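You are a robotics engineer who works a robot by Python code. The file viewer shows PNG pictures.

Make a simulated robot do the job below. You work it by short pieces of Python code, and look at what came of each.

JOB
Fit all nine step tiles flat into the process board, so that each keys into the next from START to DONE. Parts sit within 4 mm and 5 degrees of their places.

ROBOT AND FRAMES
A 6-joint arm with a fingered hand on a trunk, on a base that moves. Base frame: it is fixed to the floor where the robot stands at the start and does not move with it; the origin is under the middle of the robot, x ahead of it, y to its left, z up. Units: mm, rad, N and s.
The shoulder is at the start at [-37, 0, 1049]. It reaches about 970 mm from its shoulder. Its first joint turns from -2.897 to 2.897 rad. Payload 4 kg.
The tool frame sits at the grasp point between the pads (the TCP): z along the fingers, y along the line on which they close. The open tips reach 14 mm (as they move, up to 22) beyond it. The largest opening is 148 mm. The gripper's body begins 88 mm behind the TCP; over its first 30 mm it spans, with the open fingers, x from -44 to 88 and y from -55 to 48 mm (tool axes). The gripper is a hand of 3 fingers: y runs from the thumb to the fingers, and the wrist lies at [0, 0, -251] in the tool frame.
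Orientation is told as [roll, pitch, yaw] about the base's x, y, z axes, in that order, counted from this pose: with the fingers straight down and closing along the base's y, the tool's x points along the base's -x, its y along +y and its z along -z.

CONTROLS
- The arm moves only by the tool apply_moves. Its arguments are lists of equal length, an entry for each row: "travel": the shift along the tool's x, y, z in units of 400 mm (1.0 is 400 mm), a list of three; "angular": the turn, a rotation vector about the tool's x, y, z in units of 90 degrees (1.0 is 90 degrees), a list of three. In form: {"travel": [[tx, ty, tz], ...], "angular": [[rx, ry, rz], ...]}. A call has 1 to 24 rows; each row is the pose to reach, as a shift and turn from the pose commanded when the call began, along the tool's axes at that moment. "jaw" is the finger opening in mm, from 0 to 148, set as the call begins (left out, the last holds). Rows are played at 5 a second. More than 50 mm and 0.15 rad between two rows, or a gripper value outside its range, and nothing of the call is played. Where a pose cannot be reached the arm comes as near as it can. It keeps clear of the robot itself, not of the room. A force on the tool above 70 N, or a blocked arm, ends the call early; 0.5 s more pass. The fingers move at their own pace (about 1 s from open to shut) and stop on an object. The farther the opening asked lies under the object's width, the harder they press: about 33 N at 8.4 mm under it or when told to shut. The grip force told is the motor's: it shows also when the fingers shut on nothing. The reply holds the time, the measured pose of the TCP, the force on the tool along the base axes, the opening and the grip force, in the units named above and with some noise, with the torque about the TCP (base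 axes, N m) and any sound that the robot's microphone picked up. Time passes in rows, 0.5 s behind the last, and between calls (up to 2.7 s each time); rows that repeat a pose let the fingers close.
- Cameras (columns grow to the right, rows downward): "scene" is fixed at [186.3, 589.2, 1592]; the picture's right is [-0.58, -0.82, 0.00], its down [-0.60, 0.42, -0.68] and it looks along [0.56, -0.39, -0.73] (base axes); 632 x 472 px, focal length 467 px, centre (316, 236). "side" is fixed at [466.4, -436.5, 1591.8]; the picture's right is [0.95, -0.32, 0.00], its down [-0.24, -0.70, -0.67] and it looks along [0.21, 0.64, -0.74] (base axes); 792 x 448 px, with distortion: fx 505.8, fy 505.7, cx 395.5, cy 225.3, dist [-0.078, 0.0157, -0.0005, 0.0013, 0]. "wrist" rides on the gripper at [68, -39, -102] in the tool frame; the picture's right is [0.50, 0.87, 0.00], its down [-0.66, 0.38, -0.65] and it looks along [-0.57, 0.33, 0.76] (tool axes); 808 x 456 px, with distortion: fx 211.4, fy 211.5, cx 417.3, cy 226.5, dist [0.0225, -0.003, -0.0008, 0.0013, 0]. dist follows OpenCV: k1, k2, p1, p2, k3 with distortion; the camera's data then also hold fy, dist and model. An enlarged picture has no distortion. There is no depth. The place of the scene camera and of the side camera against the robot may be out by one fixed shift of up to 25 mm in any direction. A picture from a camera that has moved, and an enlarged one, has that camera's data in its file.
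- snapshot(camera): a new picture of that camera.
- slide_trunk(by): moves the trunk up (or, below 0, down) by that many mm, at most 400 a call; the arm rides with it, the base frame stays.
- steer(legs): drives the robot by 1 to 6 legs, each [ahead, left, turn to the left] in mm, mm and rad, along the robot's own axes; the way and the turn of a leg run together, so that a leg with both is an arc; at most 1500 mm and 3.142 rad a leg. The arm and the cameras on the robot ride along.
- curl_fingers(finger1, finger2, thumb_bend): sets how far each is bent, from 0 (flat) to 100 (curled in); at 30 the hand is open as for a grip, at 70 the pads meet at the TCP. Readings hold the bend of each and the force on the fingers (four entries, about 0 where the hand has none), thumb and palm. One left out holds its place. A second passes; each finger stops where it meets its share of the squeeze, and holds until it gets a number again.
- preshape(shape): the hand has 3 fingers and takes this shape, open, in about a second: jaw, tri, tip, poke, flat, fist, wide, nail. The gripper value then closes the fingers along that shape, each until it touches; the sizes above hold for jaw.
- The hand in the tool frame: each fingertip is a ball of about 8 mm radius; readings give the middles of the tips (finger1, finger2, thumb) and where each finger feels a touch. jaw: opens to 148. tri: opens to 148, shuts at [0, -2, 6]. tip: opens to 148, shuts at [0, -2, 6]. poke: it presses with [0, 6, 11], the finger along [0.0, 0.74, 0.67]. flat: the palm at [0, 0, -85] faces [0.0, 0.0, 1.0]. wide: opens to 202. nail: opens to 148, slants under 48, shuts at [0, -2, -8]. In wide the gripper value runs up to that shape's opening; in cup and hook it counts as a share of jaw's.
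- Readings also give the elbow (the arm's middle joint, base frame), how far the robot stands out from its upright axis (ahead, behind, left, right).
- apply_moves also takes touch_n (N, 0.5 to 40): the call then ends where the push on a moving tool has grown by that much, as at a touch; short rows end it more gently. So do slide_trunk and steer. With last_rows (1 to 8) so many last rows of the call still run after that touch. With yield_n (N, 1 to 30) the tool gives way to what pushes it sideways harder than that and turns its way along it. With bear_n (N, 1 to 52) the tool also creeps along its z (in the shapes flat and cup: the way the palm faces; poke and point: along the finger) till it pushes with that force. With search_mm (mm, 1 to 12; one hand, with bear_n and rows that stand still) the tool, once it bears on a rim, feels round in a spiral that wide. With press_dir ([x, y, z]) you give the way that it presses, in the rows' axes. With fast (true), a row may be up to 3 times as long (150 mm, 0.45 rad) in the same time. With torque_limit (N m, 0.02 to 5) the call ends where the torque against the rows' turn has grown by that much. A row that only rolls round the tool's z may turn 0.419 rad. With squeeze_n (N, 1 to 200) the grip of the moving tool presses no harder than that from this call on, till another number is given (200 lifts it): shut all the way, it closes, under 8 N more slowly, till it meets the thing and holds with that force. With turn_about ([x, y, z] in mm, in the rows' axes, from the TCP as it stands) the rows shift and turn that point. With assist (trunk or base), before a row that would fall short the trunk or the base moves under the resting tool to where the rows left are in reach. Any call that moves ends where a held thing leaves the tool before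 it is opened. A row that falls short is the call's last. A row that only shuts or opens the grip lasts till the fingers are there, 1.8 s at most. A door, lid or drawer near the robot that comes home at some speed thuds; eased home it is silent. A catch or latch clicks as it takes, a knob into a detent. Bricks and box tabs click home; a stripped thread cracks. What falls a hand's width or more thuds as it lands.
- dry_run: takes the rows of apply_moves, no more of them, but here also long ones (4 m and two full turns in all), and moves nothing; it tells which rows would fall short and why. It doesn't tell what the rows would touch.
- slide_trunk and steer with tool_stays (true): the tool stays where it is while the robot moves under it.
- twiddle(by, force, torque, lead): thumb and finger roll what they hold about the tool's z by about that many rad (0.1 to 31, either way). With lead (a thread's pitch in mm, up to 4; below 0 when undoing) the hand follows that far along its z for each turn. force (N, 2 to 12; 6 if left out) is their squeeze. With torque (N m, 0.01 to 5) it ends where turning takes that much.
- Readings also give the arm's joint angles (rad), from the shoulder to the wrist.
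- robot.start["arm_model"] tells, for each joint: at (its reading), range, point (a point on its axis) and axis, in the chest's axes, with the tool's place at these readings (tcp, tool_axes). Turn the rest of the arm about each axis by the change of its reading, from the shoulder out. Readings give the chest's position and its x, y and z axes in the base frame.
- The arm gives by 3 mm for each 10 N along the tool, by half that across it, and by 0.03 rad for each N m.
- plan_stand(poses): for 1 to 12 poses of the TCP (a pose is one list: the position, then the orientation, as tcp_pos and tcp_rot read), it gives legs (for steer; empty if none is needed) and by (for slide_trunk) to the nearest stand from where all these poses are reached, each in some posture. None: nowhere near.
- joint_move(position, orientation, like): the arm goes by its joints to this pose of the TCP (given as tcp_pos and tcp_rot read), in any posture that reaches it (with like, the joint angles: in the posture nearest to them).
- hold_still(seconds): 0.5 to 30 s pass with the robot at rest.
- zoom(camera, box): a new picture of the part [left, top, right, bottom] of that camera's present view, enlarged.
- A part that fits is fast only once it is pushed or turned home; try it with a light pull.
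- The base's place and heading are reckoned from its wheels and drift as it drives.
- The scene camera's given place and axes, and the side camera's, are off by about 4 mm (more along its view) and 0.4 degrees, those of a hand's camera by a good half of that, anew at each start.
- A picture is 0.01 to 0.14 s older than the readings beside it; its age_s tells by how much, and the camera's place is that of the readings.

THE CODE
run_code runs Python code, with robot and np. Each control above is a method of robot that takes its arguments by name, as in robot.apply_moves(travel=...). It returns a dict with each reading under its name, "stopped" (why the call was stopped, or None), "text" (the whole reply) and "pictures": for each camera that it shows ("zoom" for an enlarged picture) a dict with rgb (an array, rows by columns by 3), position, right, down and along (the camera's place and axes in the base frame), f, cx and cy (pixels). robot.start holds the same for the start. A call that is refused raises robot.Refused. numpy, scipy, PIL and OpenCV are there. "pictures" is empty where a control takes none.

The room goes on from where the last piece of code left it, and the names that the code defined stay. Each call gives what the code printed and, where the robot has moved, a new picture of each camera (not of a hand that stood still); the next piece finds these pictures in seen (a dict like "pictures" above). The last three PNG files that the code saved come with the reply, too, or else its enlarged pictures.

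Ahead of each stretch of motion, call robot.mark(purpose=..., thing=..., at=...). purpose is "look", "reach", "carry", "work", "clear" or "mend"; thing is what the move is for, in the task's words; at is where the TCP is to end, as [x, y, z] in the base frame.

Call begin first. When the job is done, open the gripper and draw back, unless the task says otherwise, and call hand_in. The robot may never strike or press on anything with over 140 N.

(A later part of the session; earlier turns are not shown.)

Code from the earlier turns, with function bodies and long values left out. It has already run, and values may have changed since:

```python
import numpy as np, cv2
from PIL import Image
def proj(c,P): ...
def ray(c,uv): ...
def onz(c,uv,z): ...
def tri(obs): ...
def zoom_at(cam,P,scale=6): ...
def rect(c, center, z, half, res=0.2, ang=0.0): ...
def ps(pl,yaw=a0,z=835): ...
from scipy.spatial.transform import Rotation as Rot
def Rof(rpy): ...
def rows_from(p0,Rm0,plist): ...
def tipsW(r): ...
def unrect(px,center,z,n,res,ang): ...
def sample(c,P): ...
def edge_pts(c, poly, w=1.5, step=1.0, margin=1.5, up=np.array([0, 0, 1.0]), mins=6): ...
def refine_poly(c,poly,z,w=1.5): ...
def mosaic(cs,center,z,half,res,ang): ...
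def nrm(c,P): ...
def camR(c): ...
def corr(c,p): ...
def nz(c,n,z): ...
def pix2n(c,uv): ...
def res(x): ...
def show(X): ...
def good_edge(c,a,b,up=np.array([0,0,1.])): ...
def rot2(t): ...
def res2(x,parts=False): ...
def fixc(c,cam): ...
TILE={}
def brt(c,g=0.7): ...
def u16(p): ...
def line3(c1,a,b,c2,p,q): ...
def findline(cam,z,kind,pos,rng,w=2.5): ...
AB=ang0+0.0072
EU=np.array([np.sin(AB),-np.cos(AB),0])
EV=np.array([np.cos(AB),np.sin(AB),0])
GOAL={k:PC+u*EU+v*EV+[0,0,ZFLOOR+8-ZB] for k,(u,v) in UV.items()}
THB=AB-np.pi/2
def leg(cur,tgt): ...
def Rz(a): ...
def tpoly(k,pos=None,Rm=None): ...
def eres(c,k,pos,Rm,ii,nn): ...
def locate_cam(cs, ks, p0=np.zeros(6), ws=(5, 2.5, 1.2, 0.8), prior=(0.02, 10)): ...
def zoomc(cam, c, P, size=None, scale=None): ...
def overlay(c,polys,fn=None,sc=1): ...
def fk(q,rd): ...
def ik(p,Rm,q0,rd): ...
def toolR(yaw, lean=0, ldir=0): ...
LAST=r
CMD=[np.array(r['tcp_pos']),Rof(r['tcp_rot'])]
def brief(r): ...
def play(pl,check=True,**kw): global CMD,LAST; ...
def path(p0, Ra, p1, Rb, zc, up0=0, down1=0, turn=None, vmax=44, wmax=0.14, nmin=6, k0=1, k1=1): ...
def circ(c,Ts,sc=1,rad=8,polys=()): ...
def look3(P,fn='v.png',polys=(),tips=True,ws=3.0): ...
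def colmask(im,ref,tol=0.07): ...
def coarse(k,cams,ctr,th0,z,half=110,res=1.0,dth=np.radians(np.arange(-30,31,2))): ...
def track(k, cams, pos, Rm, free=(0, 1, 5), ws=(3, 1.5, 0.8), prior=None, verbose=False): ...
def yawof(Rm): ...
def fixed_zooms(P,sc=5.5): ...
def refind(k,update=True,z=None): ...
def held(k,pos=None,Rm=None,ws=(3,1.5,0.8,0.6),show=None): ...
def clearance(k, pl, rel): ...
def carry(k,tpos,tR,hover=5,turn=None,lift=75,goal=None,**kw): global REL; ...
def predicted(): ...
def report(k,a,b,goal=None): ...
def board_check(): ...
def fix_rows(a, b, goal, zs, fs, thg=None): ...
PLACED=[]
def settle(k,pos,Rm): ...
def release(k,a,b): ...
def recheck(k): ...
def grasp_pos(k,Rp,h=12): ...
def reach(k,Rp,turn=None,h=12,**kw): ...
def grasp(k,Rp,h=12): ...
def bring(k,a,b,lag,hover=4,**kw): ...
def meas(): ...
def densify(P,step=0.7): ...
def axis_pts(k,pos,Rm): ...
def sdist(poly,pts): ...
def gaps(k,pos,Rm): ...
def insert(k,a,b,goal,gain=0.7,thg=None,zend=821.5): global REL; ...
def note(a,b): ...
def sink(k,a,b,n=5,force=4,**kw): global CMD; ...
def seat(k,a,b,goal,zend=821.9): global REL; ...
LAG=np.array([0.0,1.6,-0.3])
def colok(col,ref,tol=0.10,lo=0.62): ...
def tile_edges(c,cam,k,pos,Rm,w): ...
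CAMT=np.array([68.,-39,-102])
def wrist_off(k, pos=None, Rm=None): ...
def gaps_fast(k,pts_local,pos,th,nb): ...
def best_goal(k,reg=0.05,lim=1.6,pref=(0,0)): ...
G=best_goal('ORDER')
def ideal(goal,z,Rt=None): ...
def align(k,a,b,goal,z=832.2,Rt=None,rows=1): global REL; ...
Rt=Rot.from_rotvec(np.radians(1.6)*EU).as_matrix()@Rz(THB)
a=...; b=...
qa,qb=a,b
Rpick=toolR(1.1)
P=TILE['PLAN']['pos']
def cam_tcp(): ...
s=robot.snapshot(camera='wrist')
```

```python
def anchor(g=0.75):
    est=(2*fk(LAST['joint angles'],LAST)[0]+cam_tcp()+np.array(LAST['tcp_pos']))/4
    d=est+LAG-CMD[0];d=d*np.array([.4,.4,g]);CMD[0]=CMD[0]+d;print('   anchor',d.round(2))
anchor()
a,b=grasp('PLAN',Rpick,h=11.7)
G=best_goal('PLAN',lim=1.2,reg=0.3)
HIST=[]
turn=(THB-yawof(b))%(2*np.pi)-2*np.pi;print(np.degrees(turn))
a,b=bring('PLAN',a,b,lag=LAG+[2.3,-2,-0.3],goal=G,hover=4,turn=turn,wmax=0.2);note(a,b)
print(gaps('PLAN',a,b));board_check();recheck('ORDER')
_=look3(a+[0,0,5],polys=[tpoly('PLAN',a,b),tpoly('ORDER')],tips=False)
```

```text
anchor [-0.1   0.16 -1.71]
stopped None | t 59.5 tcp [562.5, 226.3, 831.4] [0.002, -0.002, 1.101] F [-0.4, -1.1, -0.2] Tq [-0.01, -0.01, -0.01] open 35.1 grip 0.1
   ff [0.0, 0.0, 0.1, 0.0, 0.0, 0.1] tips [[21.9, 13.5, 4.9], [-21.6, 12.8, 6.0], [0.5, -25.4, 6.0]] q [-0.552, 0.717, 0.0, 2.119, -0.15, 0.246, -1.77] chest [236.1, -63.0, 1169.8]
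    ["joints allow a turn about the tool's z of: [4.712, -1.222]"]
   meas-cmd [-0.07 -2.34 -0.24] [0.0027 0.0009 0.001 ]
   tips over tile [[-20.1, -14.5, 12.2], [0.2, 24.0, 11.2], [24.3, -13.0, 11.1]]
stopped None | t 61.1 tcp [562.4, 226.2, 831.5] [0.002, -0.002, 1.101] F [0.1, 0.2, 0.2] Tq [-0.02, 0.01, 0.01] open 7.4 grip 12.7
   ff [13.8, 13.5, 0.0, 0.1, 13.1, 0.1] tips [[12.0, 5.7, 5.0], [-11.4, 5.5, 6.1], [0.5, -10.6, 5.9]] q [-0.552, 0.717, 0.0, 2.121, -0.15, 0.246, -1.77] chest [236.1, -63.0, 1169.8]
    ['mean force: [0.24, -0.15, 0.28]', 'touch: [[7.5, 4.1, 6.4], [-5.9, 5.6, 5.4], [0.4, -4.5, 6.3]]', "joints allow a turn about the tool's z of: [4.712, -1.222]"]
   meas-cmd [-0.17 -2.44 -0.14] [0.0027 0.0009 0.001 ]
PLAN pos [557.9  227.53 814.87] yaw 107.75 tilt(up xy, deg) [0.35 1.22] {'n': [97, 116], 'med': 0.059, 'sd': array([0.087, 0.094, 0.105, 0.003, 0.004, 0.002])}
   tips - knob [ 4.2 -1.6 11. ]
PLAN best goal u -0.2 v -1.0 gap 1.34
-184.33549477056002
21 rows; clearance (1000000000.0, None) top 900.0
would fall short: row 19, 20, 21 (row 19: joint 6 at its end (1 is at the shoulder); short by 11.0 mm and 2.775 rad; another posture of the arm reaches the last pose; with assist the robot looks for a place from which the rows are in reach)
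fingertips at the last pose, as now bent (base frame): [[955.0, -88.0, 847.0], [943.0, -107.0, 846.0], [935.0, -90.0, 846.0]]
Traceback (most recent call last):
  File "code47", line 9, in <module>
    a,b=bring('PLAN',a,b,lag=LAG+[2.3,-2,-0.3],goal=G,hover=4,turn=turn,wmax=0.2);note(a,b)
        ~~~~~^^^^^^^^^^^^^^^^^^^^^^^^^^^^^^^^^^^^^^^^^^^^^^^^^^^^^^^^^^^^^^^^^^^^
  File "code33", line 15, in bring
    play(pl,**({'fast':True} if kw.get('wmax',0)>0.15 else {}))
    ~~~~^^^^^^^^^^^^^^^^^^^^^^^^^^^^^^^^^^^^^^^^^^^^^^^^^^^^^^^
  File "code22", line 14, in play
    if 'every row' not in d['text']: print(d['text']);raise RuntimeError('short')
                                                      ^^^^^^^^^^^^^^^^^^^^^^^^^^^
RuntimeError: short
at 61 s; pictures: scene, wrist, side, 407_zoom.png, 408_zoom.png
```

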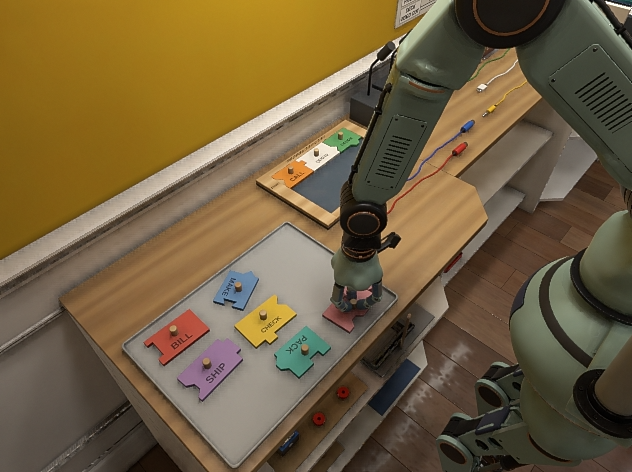

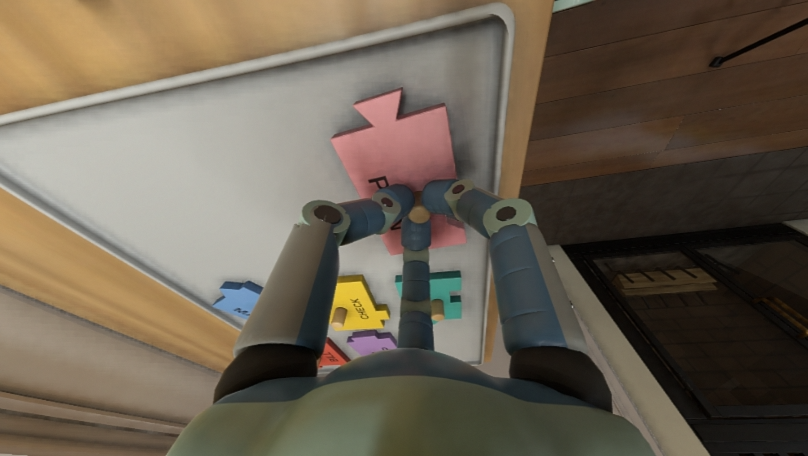

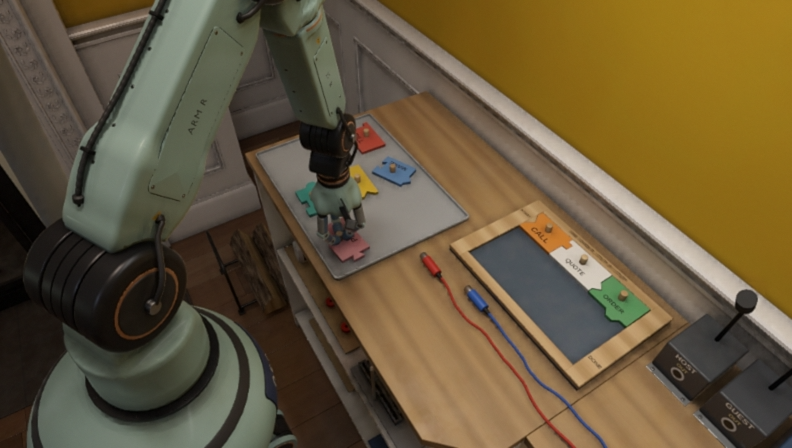

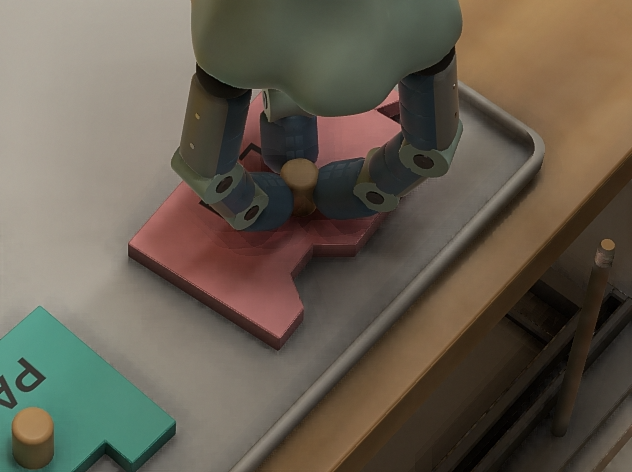

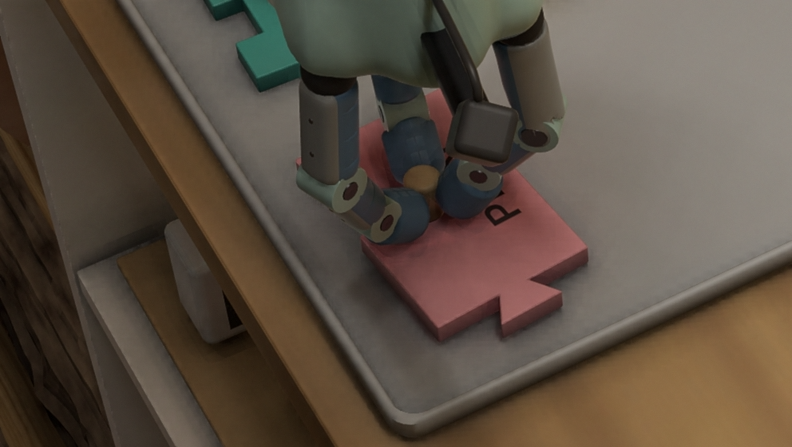

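```python
def rows_from(p0,Rm0,plist):
    tr=[];an=[];prev=np.zeros(3)
    for p,Rm in plist:
        rv=Rot.from_matrix(Rm0.T@Rm).as_rotvec();n=np.linalg.norm(rv)
        if n>2:
            alt=rv*(1-2*np.pi/n)
            if np.linalg.norm(alt-prev)<np.linalg.norm(rv-prev): rv=alt
        prev=rv;tr.append((Rm0.T@(np.array(p)-p0)/400).tolist());an.append((rv/(np.pi/2)).tolist())
    return tr,an
GC=np.array([0.8,1.3,6.0])
pl=carry('PLAN',a,b,hover=4,lag=LAG+[2.3,-2,-0.3],goal=G,turn=turn,wmax=0.2)
tr,an=rows_from(CMD[0],CMD[1],pl);print(np.round(an,2).tolist());print(robot.dry_run(travel=tr,angular=an)['text'])
```

```text
21 rows; clearance (1000000000.0, None) top 900.0
[[0.0, 0.0, 0.0], [0.0, 0.0, 0.01], [0.0, 0.0, 0.13], [0.0, 0.0, 0.25], [0.0, 0.0, 0.38], [0.0, 0.0, 0.5], [0.0, 0.0, 0.62], [0.0, 0.0, 0.74], [0.0, 0.0, 0.86], [0.01, 0.0, 0.99], [0.01, 0.0, 1.11], [0.01, 0.0, 1.23], [0.01, 0.0, 1.35], [0.01, 0.0, 1.47], [0.01, 0.0, 1.6], [0.02, 0.0, 1.72], [0.02, 0.0, 1.84], [0.02, -0.0, 1.96], [0.02, -0.0, 2.05], [0.02, -0.0, 2.05], [0.02, -0.0, 2.05]]
every row is in reach
fingertips at the last pose, as now bent (base frame): [[955.0, -88.0, 847.0], [943.0, -107.0, 846.0], [935.0, -90.0, 846.0]]
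at 61 s; pictures: scene, wrist, side
```

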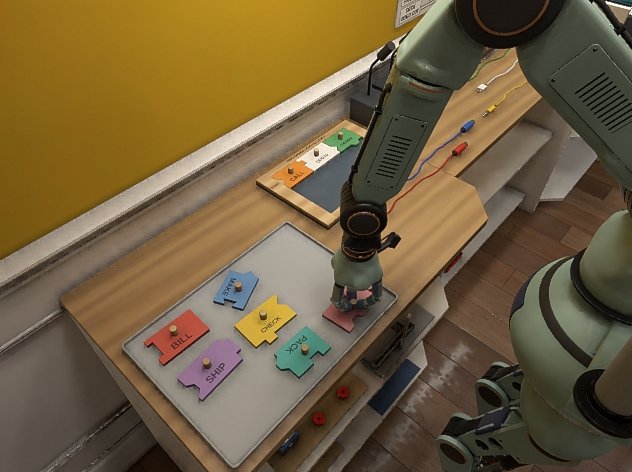

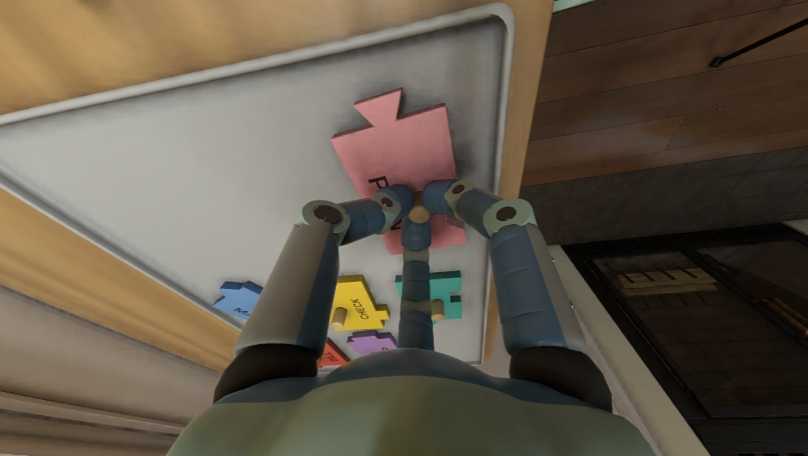

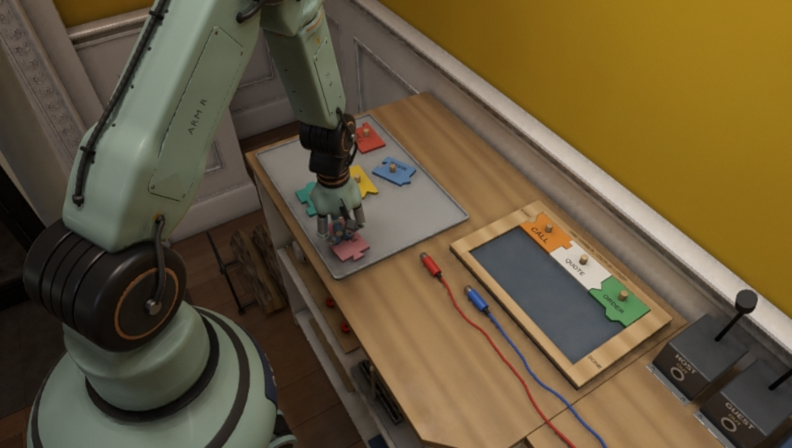

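```python
HIST=[]
a,b=bring('PLAN',a,b,lag=LAG+[2.3,-2,-0.3],goal=G,hover=4.5,turn=turn,wmax=0.2);note(a,b)
print(gaps('PLAN',a,b));board_check();recheck('ORDER')
_=look3(a+[0,0,5],polys=[tpoly('PLAN',a,b),tpoly('ORDER')],tips=False)
```

```text
21 rows; clearance (1000000000.0, None) top 900.0
stopped None | t 65.7 tcp [945.0, -95.1, 853.0] [0.006, -0.019, -2.115] F [0.4, -0.7, -0.6] Tq [0.0, 0.03, 0.0] open 7.0 grip 13.1
   ff [13.0, 13.6, 0.0, 0.0, 11.2, 0.1] tips [[12.8, 6.8, 5.7], [-11.4, 5.5, 6.1], [0.2, -8.1, 6.4]] q [0.253, 1.178, 0.0, 0.876, -0.003, 1.026, 0.499] chest [236.1, -63.0, 1169.8]
    ['touch: [[6.9, 4.8, 6.2], [-6.0, 4.4, 5.9], [-0.5, -4.4, 5.7]]', "joints allow a turn about the tool's z of: [2.443, -3.491]"]
   meas-cmd [ 0.65 -2.18  1.02] [ 0.0014 -0.003   0.0022]
PLAN pos [942.19 -94.23 836.35] yaw -77.65 tilt(up xy, deg) [-0.63  0.08] {'n': [164, 134], 'med': 0.055, 'sd': array([0.088, 0.071, 0.104, 0.002, 0.002, 0.002])}
   off its place: u 1.48 v -1.19 z 14.05 yaw -1.06 deg
   pred-actual [ 2.14 -0.25 -1.14]
{'rim': -0.84, 'QUOTE': 1.41, 'ORDER': -0.24}
board shift u,v: [(0.03, 0.03), (0.08, -0.12), (-0.01, 0.01), (-0.0, 0.12), (0.02, 0.01), (0.02, 0.0), (-0.06, 0.01)]
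ORDER recheck [-0.02 -0.09  0.  ] 0.08 {'n': [77, 33], 'med': 0.049, 'sd': array([0.075, 0.164, 0.002])} NOT WHERE IT WAS
at 66 s; pictures: scene, wrist, side, v.png
```

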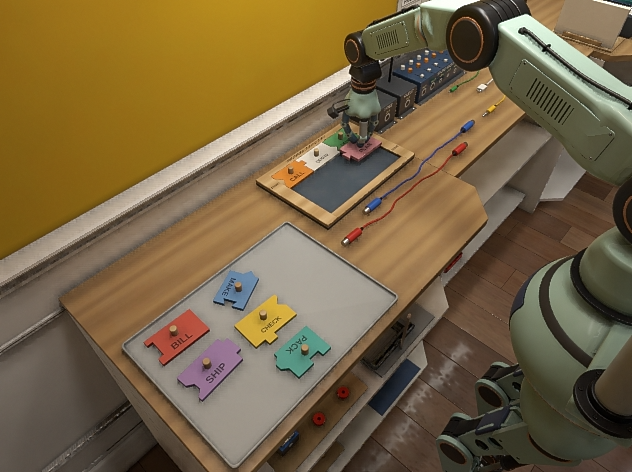

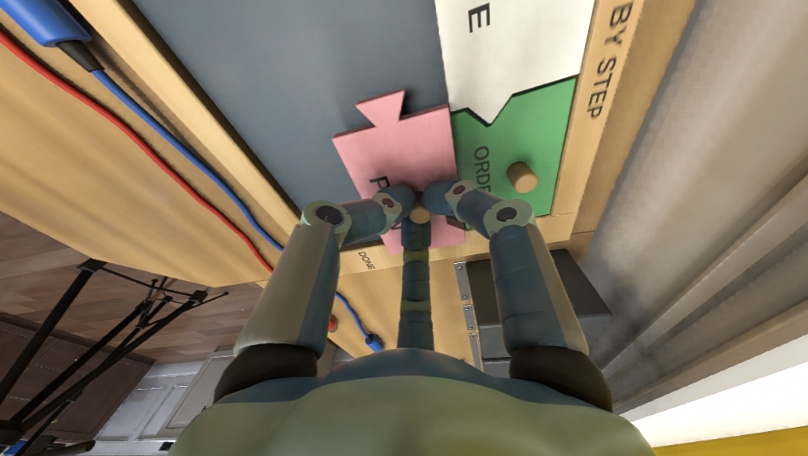

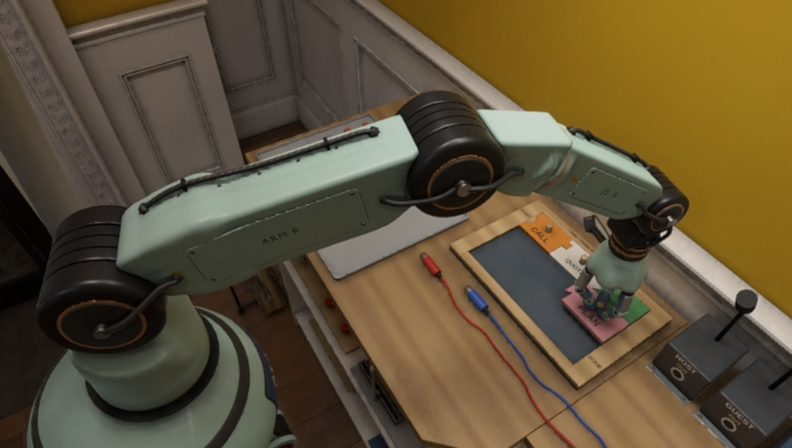

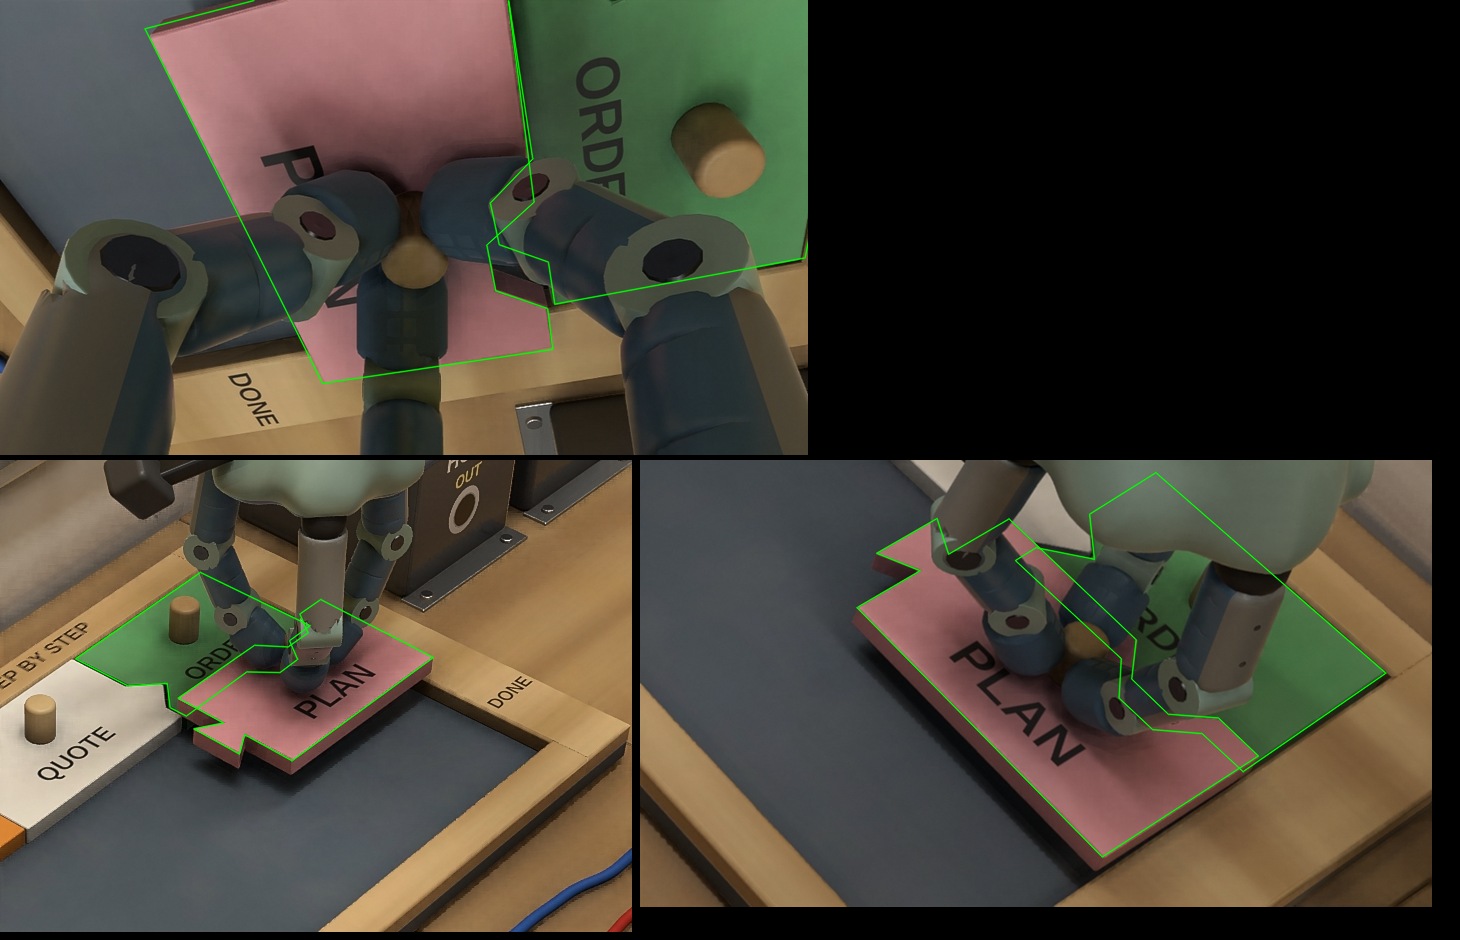

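```python
def recheck(k):
    t=TILE[k];cz=fixed_zooms(t['pos']);pos,Rm,inf=track(k,cz,t['pos'],t['R'],ws=(3,1.5,0.8))
    ok=sum(inf['n'])>80 and inf['med']<0.2 and np.linalg.norm(pos-t['pos'])<3
    print(k,'recheck',(pos-t['pos']).round(2),np.degrees((yawof(Rm)-t['th']+np.pi)%(2*np.pi)-np.pi).round(2),inf,'OK' if ok else 'NOT CONFIRMED')
    if ok:t.update(pos=pos,R=Rm,th=yawof(Rm))
    return ok
G=GOAL['PLAN']-0.4*EU-1.5*EV;print(gaps('PLAN',G,Rz(THB)))
a,b=align('PLAN',a,b,G,z=832.6,rows=2)
if min(gaps('PLAN',a,b).values())>0.4:
    a,b=sink('PLAN',a,b,n=5,force=5)
    if a[2]<824.5:
        a,b=seat('PLAN',a,b,GOAL['PLAN']+0.1*EU+0.6*EV)
_=look3(a+[0,0,5],polys=[tpoly('PLAN',a,b),tpoly('ORDER')],tips=False)
```

```text
{'rim': 1.55, 'QUOTE': 2.7, 'ORDER': 1.58}
stopped None | t 66.4 tcp [943.0, -92.4, 846.4] [-0.002, -0.021, -2.099] F [0.3, 0.2, -0.6] Tq [-0.02, 0.01, -0.03] open 7.0 grip 12.4
   ff [13.1, 13.5, 0.0, 0.0, 11.2, 0.1] tips [[12.8, 6.8, 5.7], [-11.4, 5.5, 6.1], [0.2, -8.1, 6.4]] q [0.251, 1.187, 0.0, 0.869, 0.002, 1.03, 0.483] chest [236.2, -63.0, 1169.8]
    ['touch: [[7.2, 5.2, 6.5], [-5.8, 5.0, 5.8], [0.0, -4.0, 5.9]]', "joints allow a turn about the tool's z of: [2.443, -3.491]"]
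   meas-cmd [-0.8  -1.22 -1.83] [ 0.0017 -0.0016 -0.0022]
PLAN pos [940.82 -91.79 831.91] yaw -76.7 tilt(up xy, deg) [-0.24 -0.21] {'n': [161, 132], 'med': 0.043, 'sd': array([0.093, 0.071, 0.116, 0.002, 0.002, 0.002])}
   off its place: u -1.21 v -1.96 z 9.61 yaw -0.12 deg
   gaps {'rim': 2.32, 'QUOTE': 3.02, 'ORDER': 1.27}
stopped None | t 67.8 tcp [945.6, -93.8, 839.5] [-0.002, -0.019, -2.099] F [0.3, 0.0, -0.1] Tq [-0.04, 0.02, 0.03] open 7.0 grip 12.4
   ff [13.4, 13.8, 0.0, 0.1, 10.8, 0.0] tips [[12.8, 6.8, 5.7], [-10.9, 6.5, 6.5], [0.2, -8.1, 6.4]] q [0.251, 1.206, 0.0, 0.857, 0.002, 1.023, 0.483] chest [236.0, -63.0, 1169.9]
    ['mean force: [0.08, 0.18, -0.19]', 'touch: [[6.3, 5.6, 6.1], [-6.1, 5.7, 6.3], [-0.6, -4.1, 5.5]]', "joints allow a turn about the tool's z of: [2.443, -3.491]"]
   meas-cmd [ 1.8  -2.62 -8.73] [ 0.0034 -0.0026 -0.0022]
PLAN pos [941.54 -91.96 822.71] yaw -76.24 tilt(up xy, deg) [-0.82  0.14] {'n': [160, 130], 'med': 0.057, 'sd': array([0.083, 0.069, 0.099, 0.002, 0.002, 0.002])}
   off its place: u -0.87 v -1.30 z 0.41 yaw 0.35 deg
   gaps {'rim': 1.74, 'QUOTE': 2.71, 'ORDER': 0.8}
stopped None | t 68.7 tcp [945.9, -93.6, 839.1] [-0.002, -0.019, -2.099] F [0.3, 1.6, 2.2] Tq [-0.01, -0.01, 0.0] open 7.1 grip 16.9
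   ff [14.1, 14.7, 0.0, 0.0, 11.3, 0.0] tips [[12.8, 6.8, 5.7], [-10.9, 6.5, 6.5], [0.6, -9.2, 5.0]] q [0.253, 1.216, 0.0, 0.834, 0.002, 1.033, 0.482] chest [235.8, -62.9, 1169.9]
    ['touch: [[6.4, 4.5, 6.6], [-5.1, 4.8, 5.8], [0.2, -4.4, 5.4]]', "joints allow a turn about the tool's z of: [2.443, -3.491]"]
   meas-cmd [ 0.02 -1.91  0.88] [ 0.0034 -0.0026 -0.0022]
PLAN pos [943.82 -92.23 822.58] yaw -76.36 tilt(up xy, deg) [-0.63  0.17] {'n': [162, 130], 'med': 0.049, 'sd': array([0.082, 0.067, 0.094, 0.002, 0.002, 0.002])}
   off its place: u -0.08 v 0.85 z 0.28 yaw 0.23 deg
at 69 s; pictures: scene, wrist, side, v.png
```

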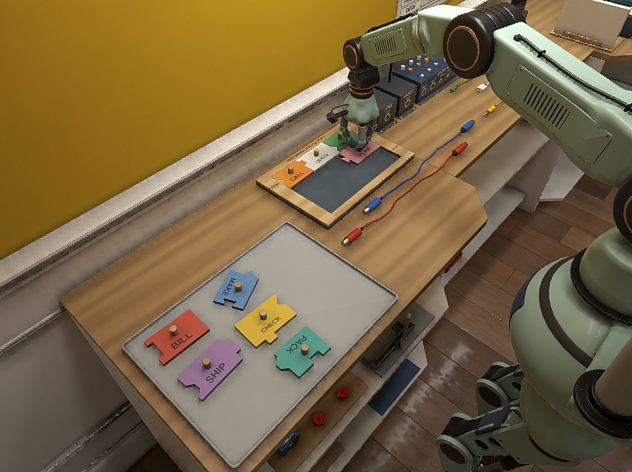

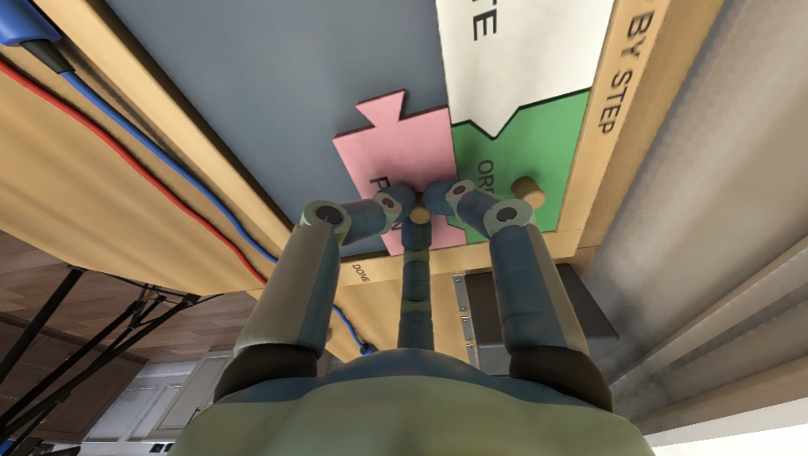

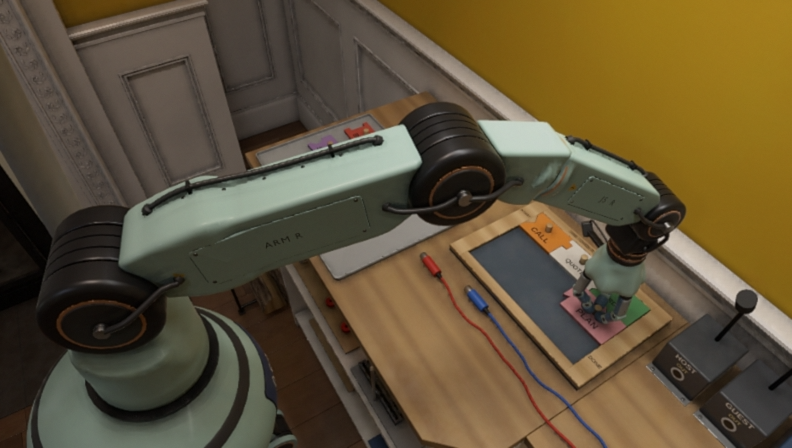

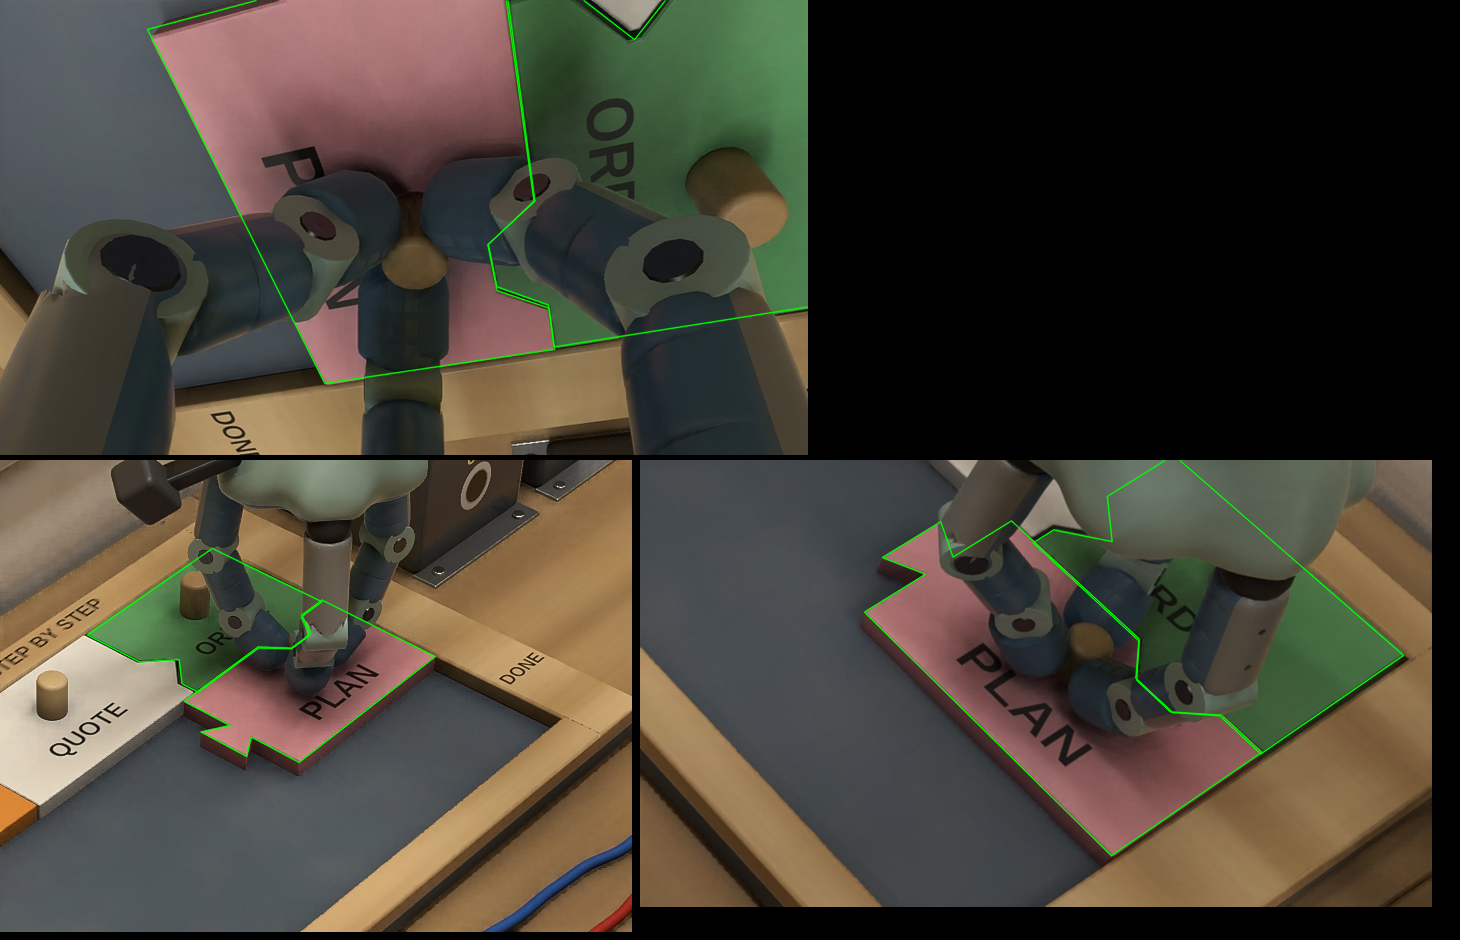

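```python
save=dict(TILE['PLAN']);PLACED.append('PLAN')
for dv in (0,-0.5,-1,-1.5):
    TILE['PLAN'].update(pos=a+dv*EV,R=Rz(yawof(b)),th=yawof(b));print(dv,end=' ');best_goal('MAKE',lim=1.4,reg=0.02)
PLACED.pop();TILE['PLAN']=save
settle('QUOTE',TILE['QUOTE']['pos'],TILE['QUOTE']['R'])
```

```text
0 MAKE best goal u 0.4 v -0.0 gap 0.37
-0.5 MAKE best goal u 0.2 v -0.2 gap 0.56
-1 MAKE best goal u -0.0 v -0.4 gap 0.76
-1.5 MAKE best goal u -0.2 v -0.6 gap 0.89
QUOTE at rest z 822.49 tilt [-0.12  0.  ] {'n': [231, 150], 'med': 0.035, 'sd': array([0.075, 0.059, 0.076, 0.001, 0.001, 0.001])}
   off its place: u -1.16 v -0.11 z 0.19 yaw 0.43 deg
at 69 s; pictures: 447_zoom.png, 448_zoom.png
```

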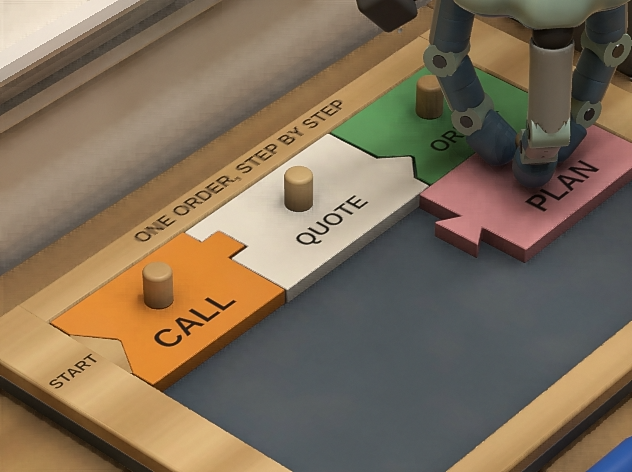

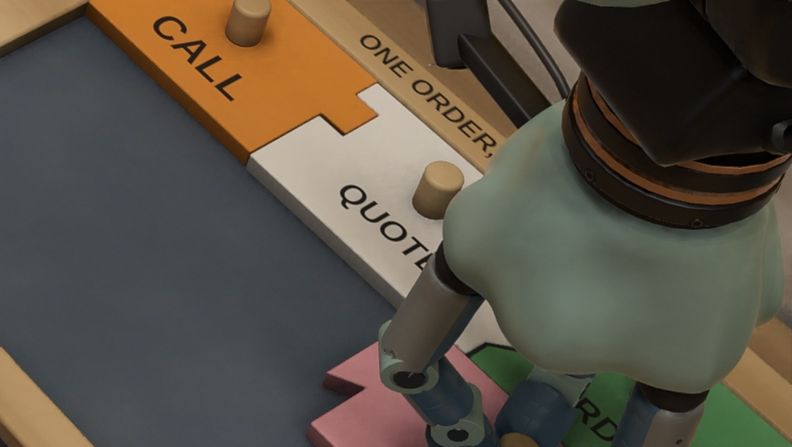

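```python
d=-1.1*EV+0.2*EU+np.array([0,0,0.2])
robot.mark(purpose='work',thing='PLAN tile',at=(CMD[0]+d).round(0).tolist())
play([(CMD[0]+d,CMD[1])],check=False,touch_n=6)
a,b,cz=held('PLAN',a+d,b);report('PLAN',a,b)
if abs((a-GOAL['PLAN'])@EV+0.25)<0.6:
    release('PLAN',a,b);qa,qb=a,b;anchor()
    assert recheck('MAKE')
    Rpick=toolR(-2.3)
    r=reach('MAKE',Rpick,h=11.7)
    settle('PLAN',qa,qb);settle('ORDER',TILE['ORDER']['pos'],TILE['ORDER']['R'])
    ok=recheck('MAKE');wrist_off('MAKE')
    P=TILE['MAKE']['pos'];_=look3(P+[0,0,15],polys=[tpoly('MAKE')])
```

```text
stopped None | t 69.4 tcp [945.3, -93.4, 837.2] [-0.002, -0.019, -2.099] F [0.1, 0.3, 1.9] Tq [-0.04, -0.02, -0.01] open 7.4 grip 12.6
   ff [15.3, 15.5, 0.0, 0.1, 11.5, 0.0] tips [[11.2, 7.2, 5.6], [-10.9, 6.5, 6.5], [0.6, -9.2, 5.0]] q [0.253, 1.213, 0.0, 0.841, 0.002, 1.03, 0.482] chest [236.1, -62.9, 1169.8]
    ['touch: [[6.6, 5.0, 6.1], [-5.7, 4.7, 6.1], [-0.1, -4.2, 4.9]]', "joints allow a turn about the tool's z of: [2.443, -3.491]"]
   meas-cmd [ 0.44 -1.26 -1.22] [ 0.0034 -0.0026 -0.0022]
PLAN pos [943.46 -93.07 822.61] yaw -76.47 tilt(up xy, deg) [-0.76  0.14] {'n': [165, 129], 'med': 0.047, 'sd': array([0.086, 0.069, 0.105, 0.002, 0.002, 0.002])}
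   off its place: u 0.64 v 0.31 z 0.31 yaw 0.12 deg
stopped None | t 71.8 tcp [945.1, -93.5, 859.5] [-0.002, -0.019, -2.099] F [-0.4, 0.3, 0.1] Tq [0.0, 0.01, 0.03] open 35.2 grip 0.1
   ff [0.0, 0.0, 0.0, 0.0, 0.1, 0.0] tips [[22.1, 12.4, 6.0], [-21.5, 13.5, 5.8], [0.2, -25.0, 6.5]] q [0.253, 1.169, 0.0, 0.867, 0.002, 1.049, 0.482] chest [236.0, -63.0, 1169.9]
    ["joints allow a turn about the tool's z of: [2.443, -3.491]"]
   meas-cmd [ 0.24 -1.36 -0.92] [ 0.0034 -0.0026 -0.0022]
   anchor [-0.03  0.26 -0.19]
MAKE recheck [ 0.02 -0.03  0.  ] 0.01 {'n': [204], 'med': 0.043, 'sd': array([0.052, 0.058, 0.002])} OK
16 rows, top 890.0
stopped None | t 75.5 tcp [723.4, 388.8, 853.9] [0.0, -0.004, -2.302] F [-0.1, -0.4, -0.4] Tq [0.0, 0.0, 0.0] open 35.2 grip 0.1
   ff [0.0, 0.0, 0.0, 0.0, 0.0, 0.0] tips [[22.1, 12.4, 6.0], [-21.5, 13.5, 5.8], [0.2, -25.0, 6.5]] q [-0.564, 1.051, 0.0, 1.169, -0.051, 0.866, 1.534] chest [236.1, -63.1, 1169.9]
    ["joints allow a turn about the tool's z of: [1.396, -4.538]"]
   meas-cmd [-0.27 -1.03 -0.04] [-0.003   0.0027 -0.002 ]
PLAN at rest z 822.48 tilt [-0.64 -0.01] {'n': [219, 196], 'med': 0.058, 'sd': array([0.075, 0.061, 0.087, 0.002, 0.002, 0.002])}
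   off its place: u 0.68 v 0.40 z 0.18 yaw 0.19 deg
ORDER at rest z 823.22 tilt [-0.65  0.5 ] {'n': [65, 118], 'med': 0.054, 'sd': array([0.168, 0.107, 0.181, 0.003, 0.002, 0.003])}
   off its place: u -0.54 v -0.64 z 0.92 yaw -0.18 deg
MAKE recheck [-0.07 -0.01  0.  ] 0.07 {'n': [124, 177], 'med': 0.085, 'sd': array([0.052, 0.056, 0.002])} OK
   wrist says offset [ 3.28  0.49 -0.38] knob base in tool [ 3.56  0.32 40.37] {'n': [65], 'med': 0.031, 'sd': array([0.132, 0.373, 0.444, 0.003])}
at 75 s; pictures: scene, wrist, side, v.png
```

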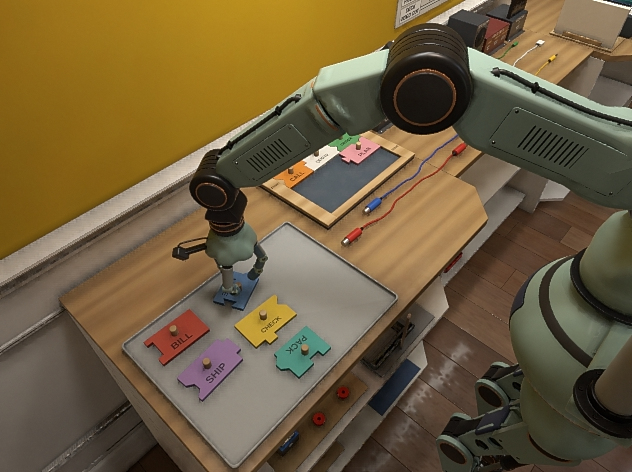

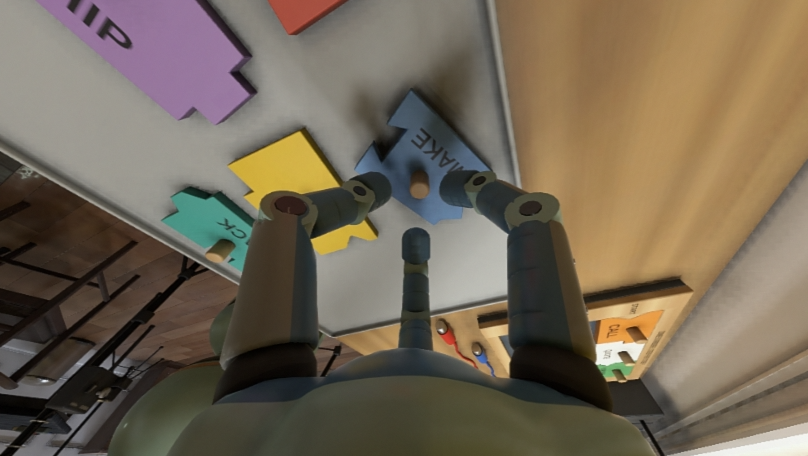

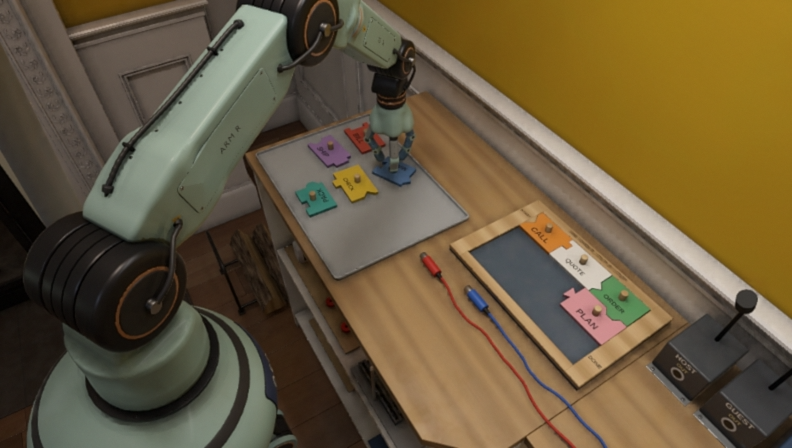

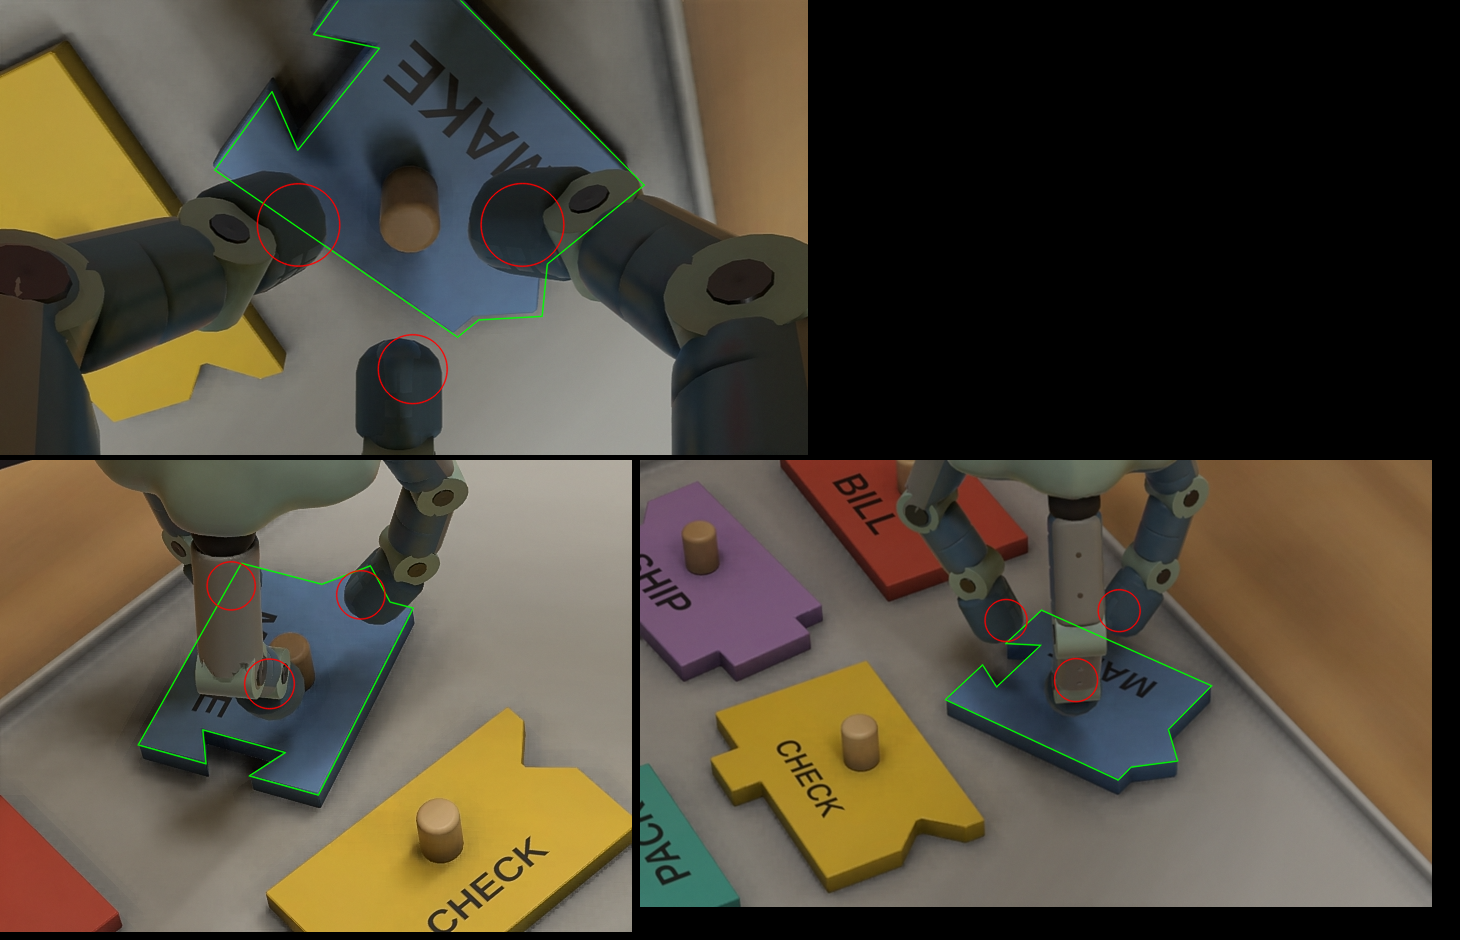

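```python
def flatfit(k,z=822.35,detail=False):
    t=TILE[k];cz=fixed_zooms(t['pos']);pos=np.r_[t['pos'][:2],z]
    a,b,inf=track(k,cz,pos,Rz(t['th']),free=(0,1,5),ws=(1.5,0.9,0.7));print(k,'flat fit',inf,end='');report(k,a,b)
    if detail:
        for cam,c in cz:
            ii,nn=tile_edges(c,cam,k,a,b,0.8);e=eres(c,k,a,b,ii,nn)
            print('  ',cam,{int(i):(int((ii==i).sum()),round(float(np.median(e[ii==i])),2)) for i in np.unique(ii)})
    if sum(inf['n'])>120:t.update(pos=a,R=b,th=yawof(b))
    return cz
for k in PLACED: cz=flatfit(k,detail=True)
print(TILE['PLAN']['L'].round(2).tolist())
Gm=best_goal('MAKE',lim=1.4,reg=0.02)
J=GOAL['PLAN']-50*EU
ims=[]
for cam,c in fixed_zooms(J,6):
    m=mosaic([c],J,822.35,(45,45),0.1,AB)
    for P,col in ((tpoly('PLAN'),(0,255,0)),(tpoly('QUOTE'),(0,255,0)),(tpoly('MAKE',Gm,Rz(THB)),(255,255,0))):
        q=np.c_[(P-J)@EU,-(P-J)@EV]/0.1+449.5;cv2.polylines(m,[(q*16).astype(np.int32)],True,col,1,cv2.LINE_AA,4)
    ims.append(m)
Image.fromarray(np.hstack(ims)).save('a.png')
```

```text
CALL flat fit {'n': [111, 193], 'med': 0.088, 'sd': array([0.045, 0.079, 0.002])}   off its place: u -0.20 v 0.20 z 0.05 yaw 0.14 deg
   scene {2: (2, -0.6), 3: (9, 0.14), 4: (6, -0.14), 5: (22, 0.16), 6: (57, -0.03), 7: (7, 0.48), 9: (4, -0.06), 10: (3, 0.34)}
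   side {0: (57, -0.1), 1: (6, -0.06), 2: (6, 0.3), 3: (10, -0.04), 4: (6, -0.05), 5: (22, 0.07), 6: (57, -0.02), 7: (7, 0.27), 8: (12, 0.63), 9: (4, 0.55), 10: (7, 0.17)}
QUOTE flat fit {'n': [140, 232], 'med': 0.058, 'sd': array([0.039, 0.054, 0.001])}   off its place: u -1.15 v -0.00 z 0.05 yaw 0.48 deg
   scene {1: (8, 0.17), 2: (10, 0.23), 3: (10, 0.03), 4: (5, 0.14), 5: (67, 0.03), 6: (22, -0.02), 7: (6, 0.13), 8: (11, -0.38)}
   side {0: (68, 0.05), 1: (20, -0.02), 2: (10, -0.03), 3: (10, -0.08), 4: (5, 0.02), 5: (68, 0.07), 6: (22, 0.09), 7: (6, 0.13), 8: (11, 0.0), 9: (6, -0.12), 10: (6, -0.03)}
ORDER flat fit {'n': [71, 137], 'med': 0.134, 'sd': array([0.066, 0.096, 0.002])}   off its place: u -0.49 v -0.19 z 0.05 yaw 0.30 deg
   scene {1: (2, 0.22), 2: (9, 0.06), 3: (7, -0.56), 5: (7, -0.16), 6: (27, 0.06), 7: (5, -0.23), 9: (6, 0.62), 10: (8, -0.31)}
   side {0: (51, 0.44), 2: (9, 0.02), 4: (7, 0.34), 6: (27, 0.04), 7: (5, -0.1), 8: (10, 0.38), 9: (1, -0.05), 10: (19, -0.0)}
PLAN flat fit {'n': [219, 196], 'med': 0.168, 'sd': array([0.053, 0.063, 0.002])}   off its place: u 0.71 v 0.24 z 0.05 yaw 0.24 deg
   scene {0: (65, 0.05), 1: (16, 0.21), 3: (16, 0.31), 4: (8, 0.37), 5: (16, 0.16), 6: (34, 0.46), 7: (7, 0.44), 9: (7, 0.05), 10: (9, 0.53), 11: (41, 0.27)}
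   side {0: (65, 0.07), 1: (16, 0.0), 2: (8, 0.14), 3: (16, 0.05), 4: (8, 0.16), 5: (16, -0.0), 6: (34, 0.49), 7: (8, 0.17), 8: (8, 0.42), 9: (8, 0.18), 10: (9, 0.6)}
[[49.95, -37.98], [-50.09, -37.98], [-50.09, -11.69], [-61.95, -18.54], [-61.95, 7.01], [-50.09, 0.31], [-50.09, 26.18], [2.56, 26.18], [11.81, 14.45], [26.16, 14.45], [34.79, 26.18], [49.95, 26.18]]
MAKE best goal u 1.0 v -0.2 gap 0.63
at 75 s; pictures: a.png
```

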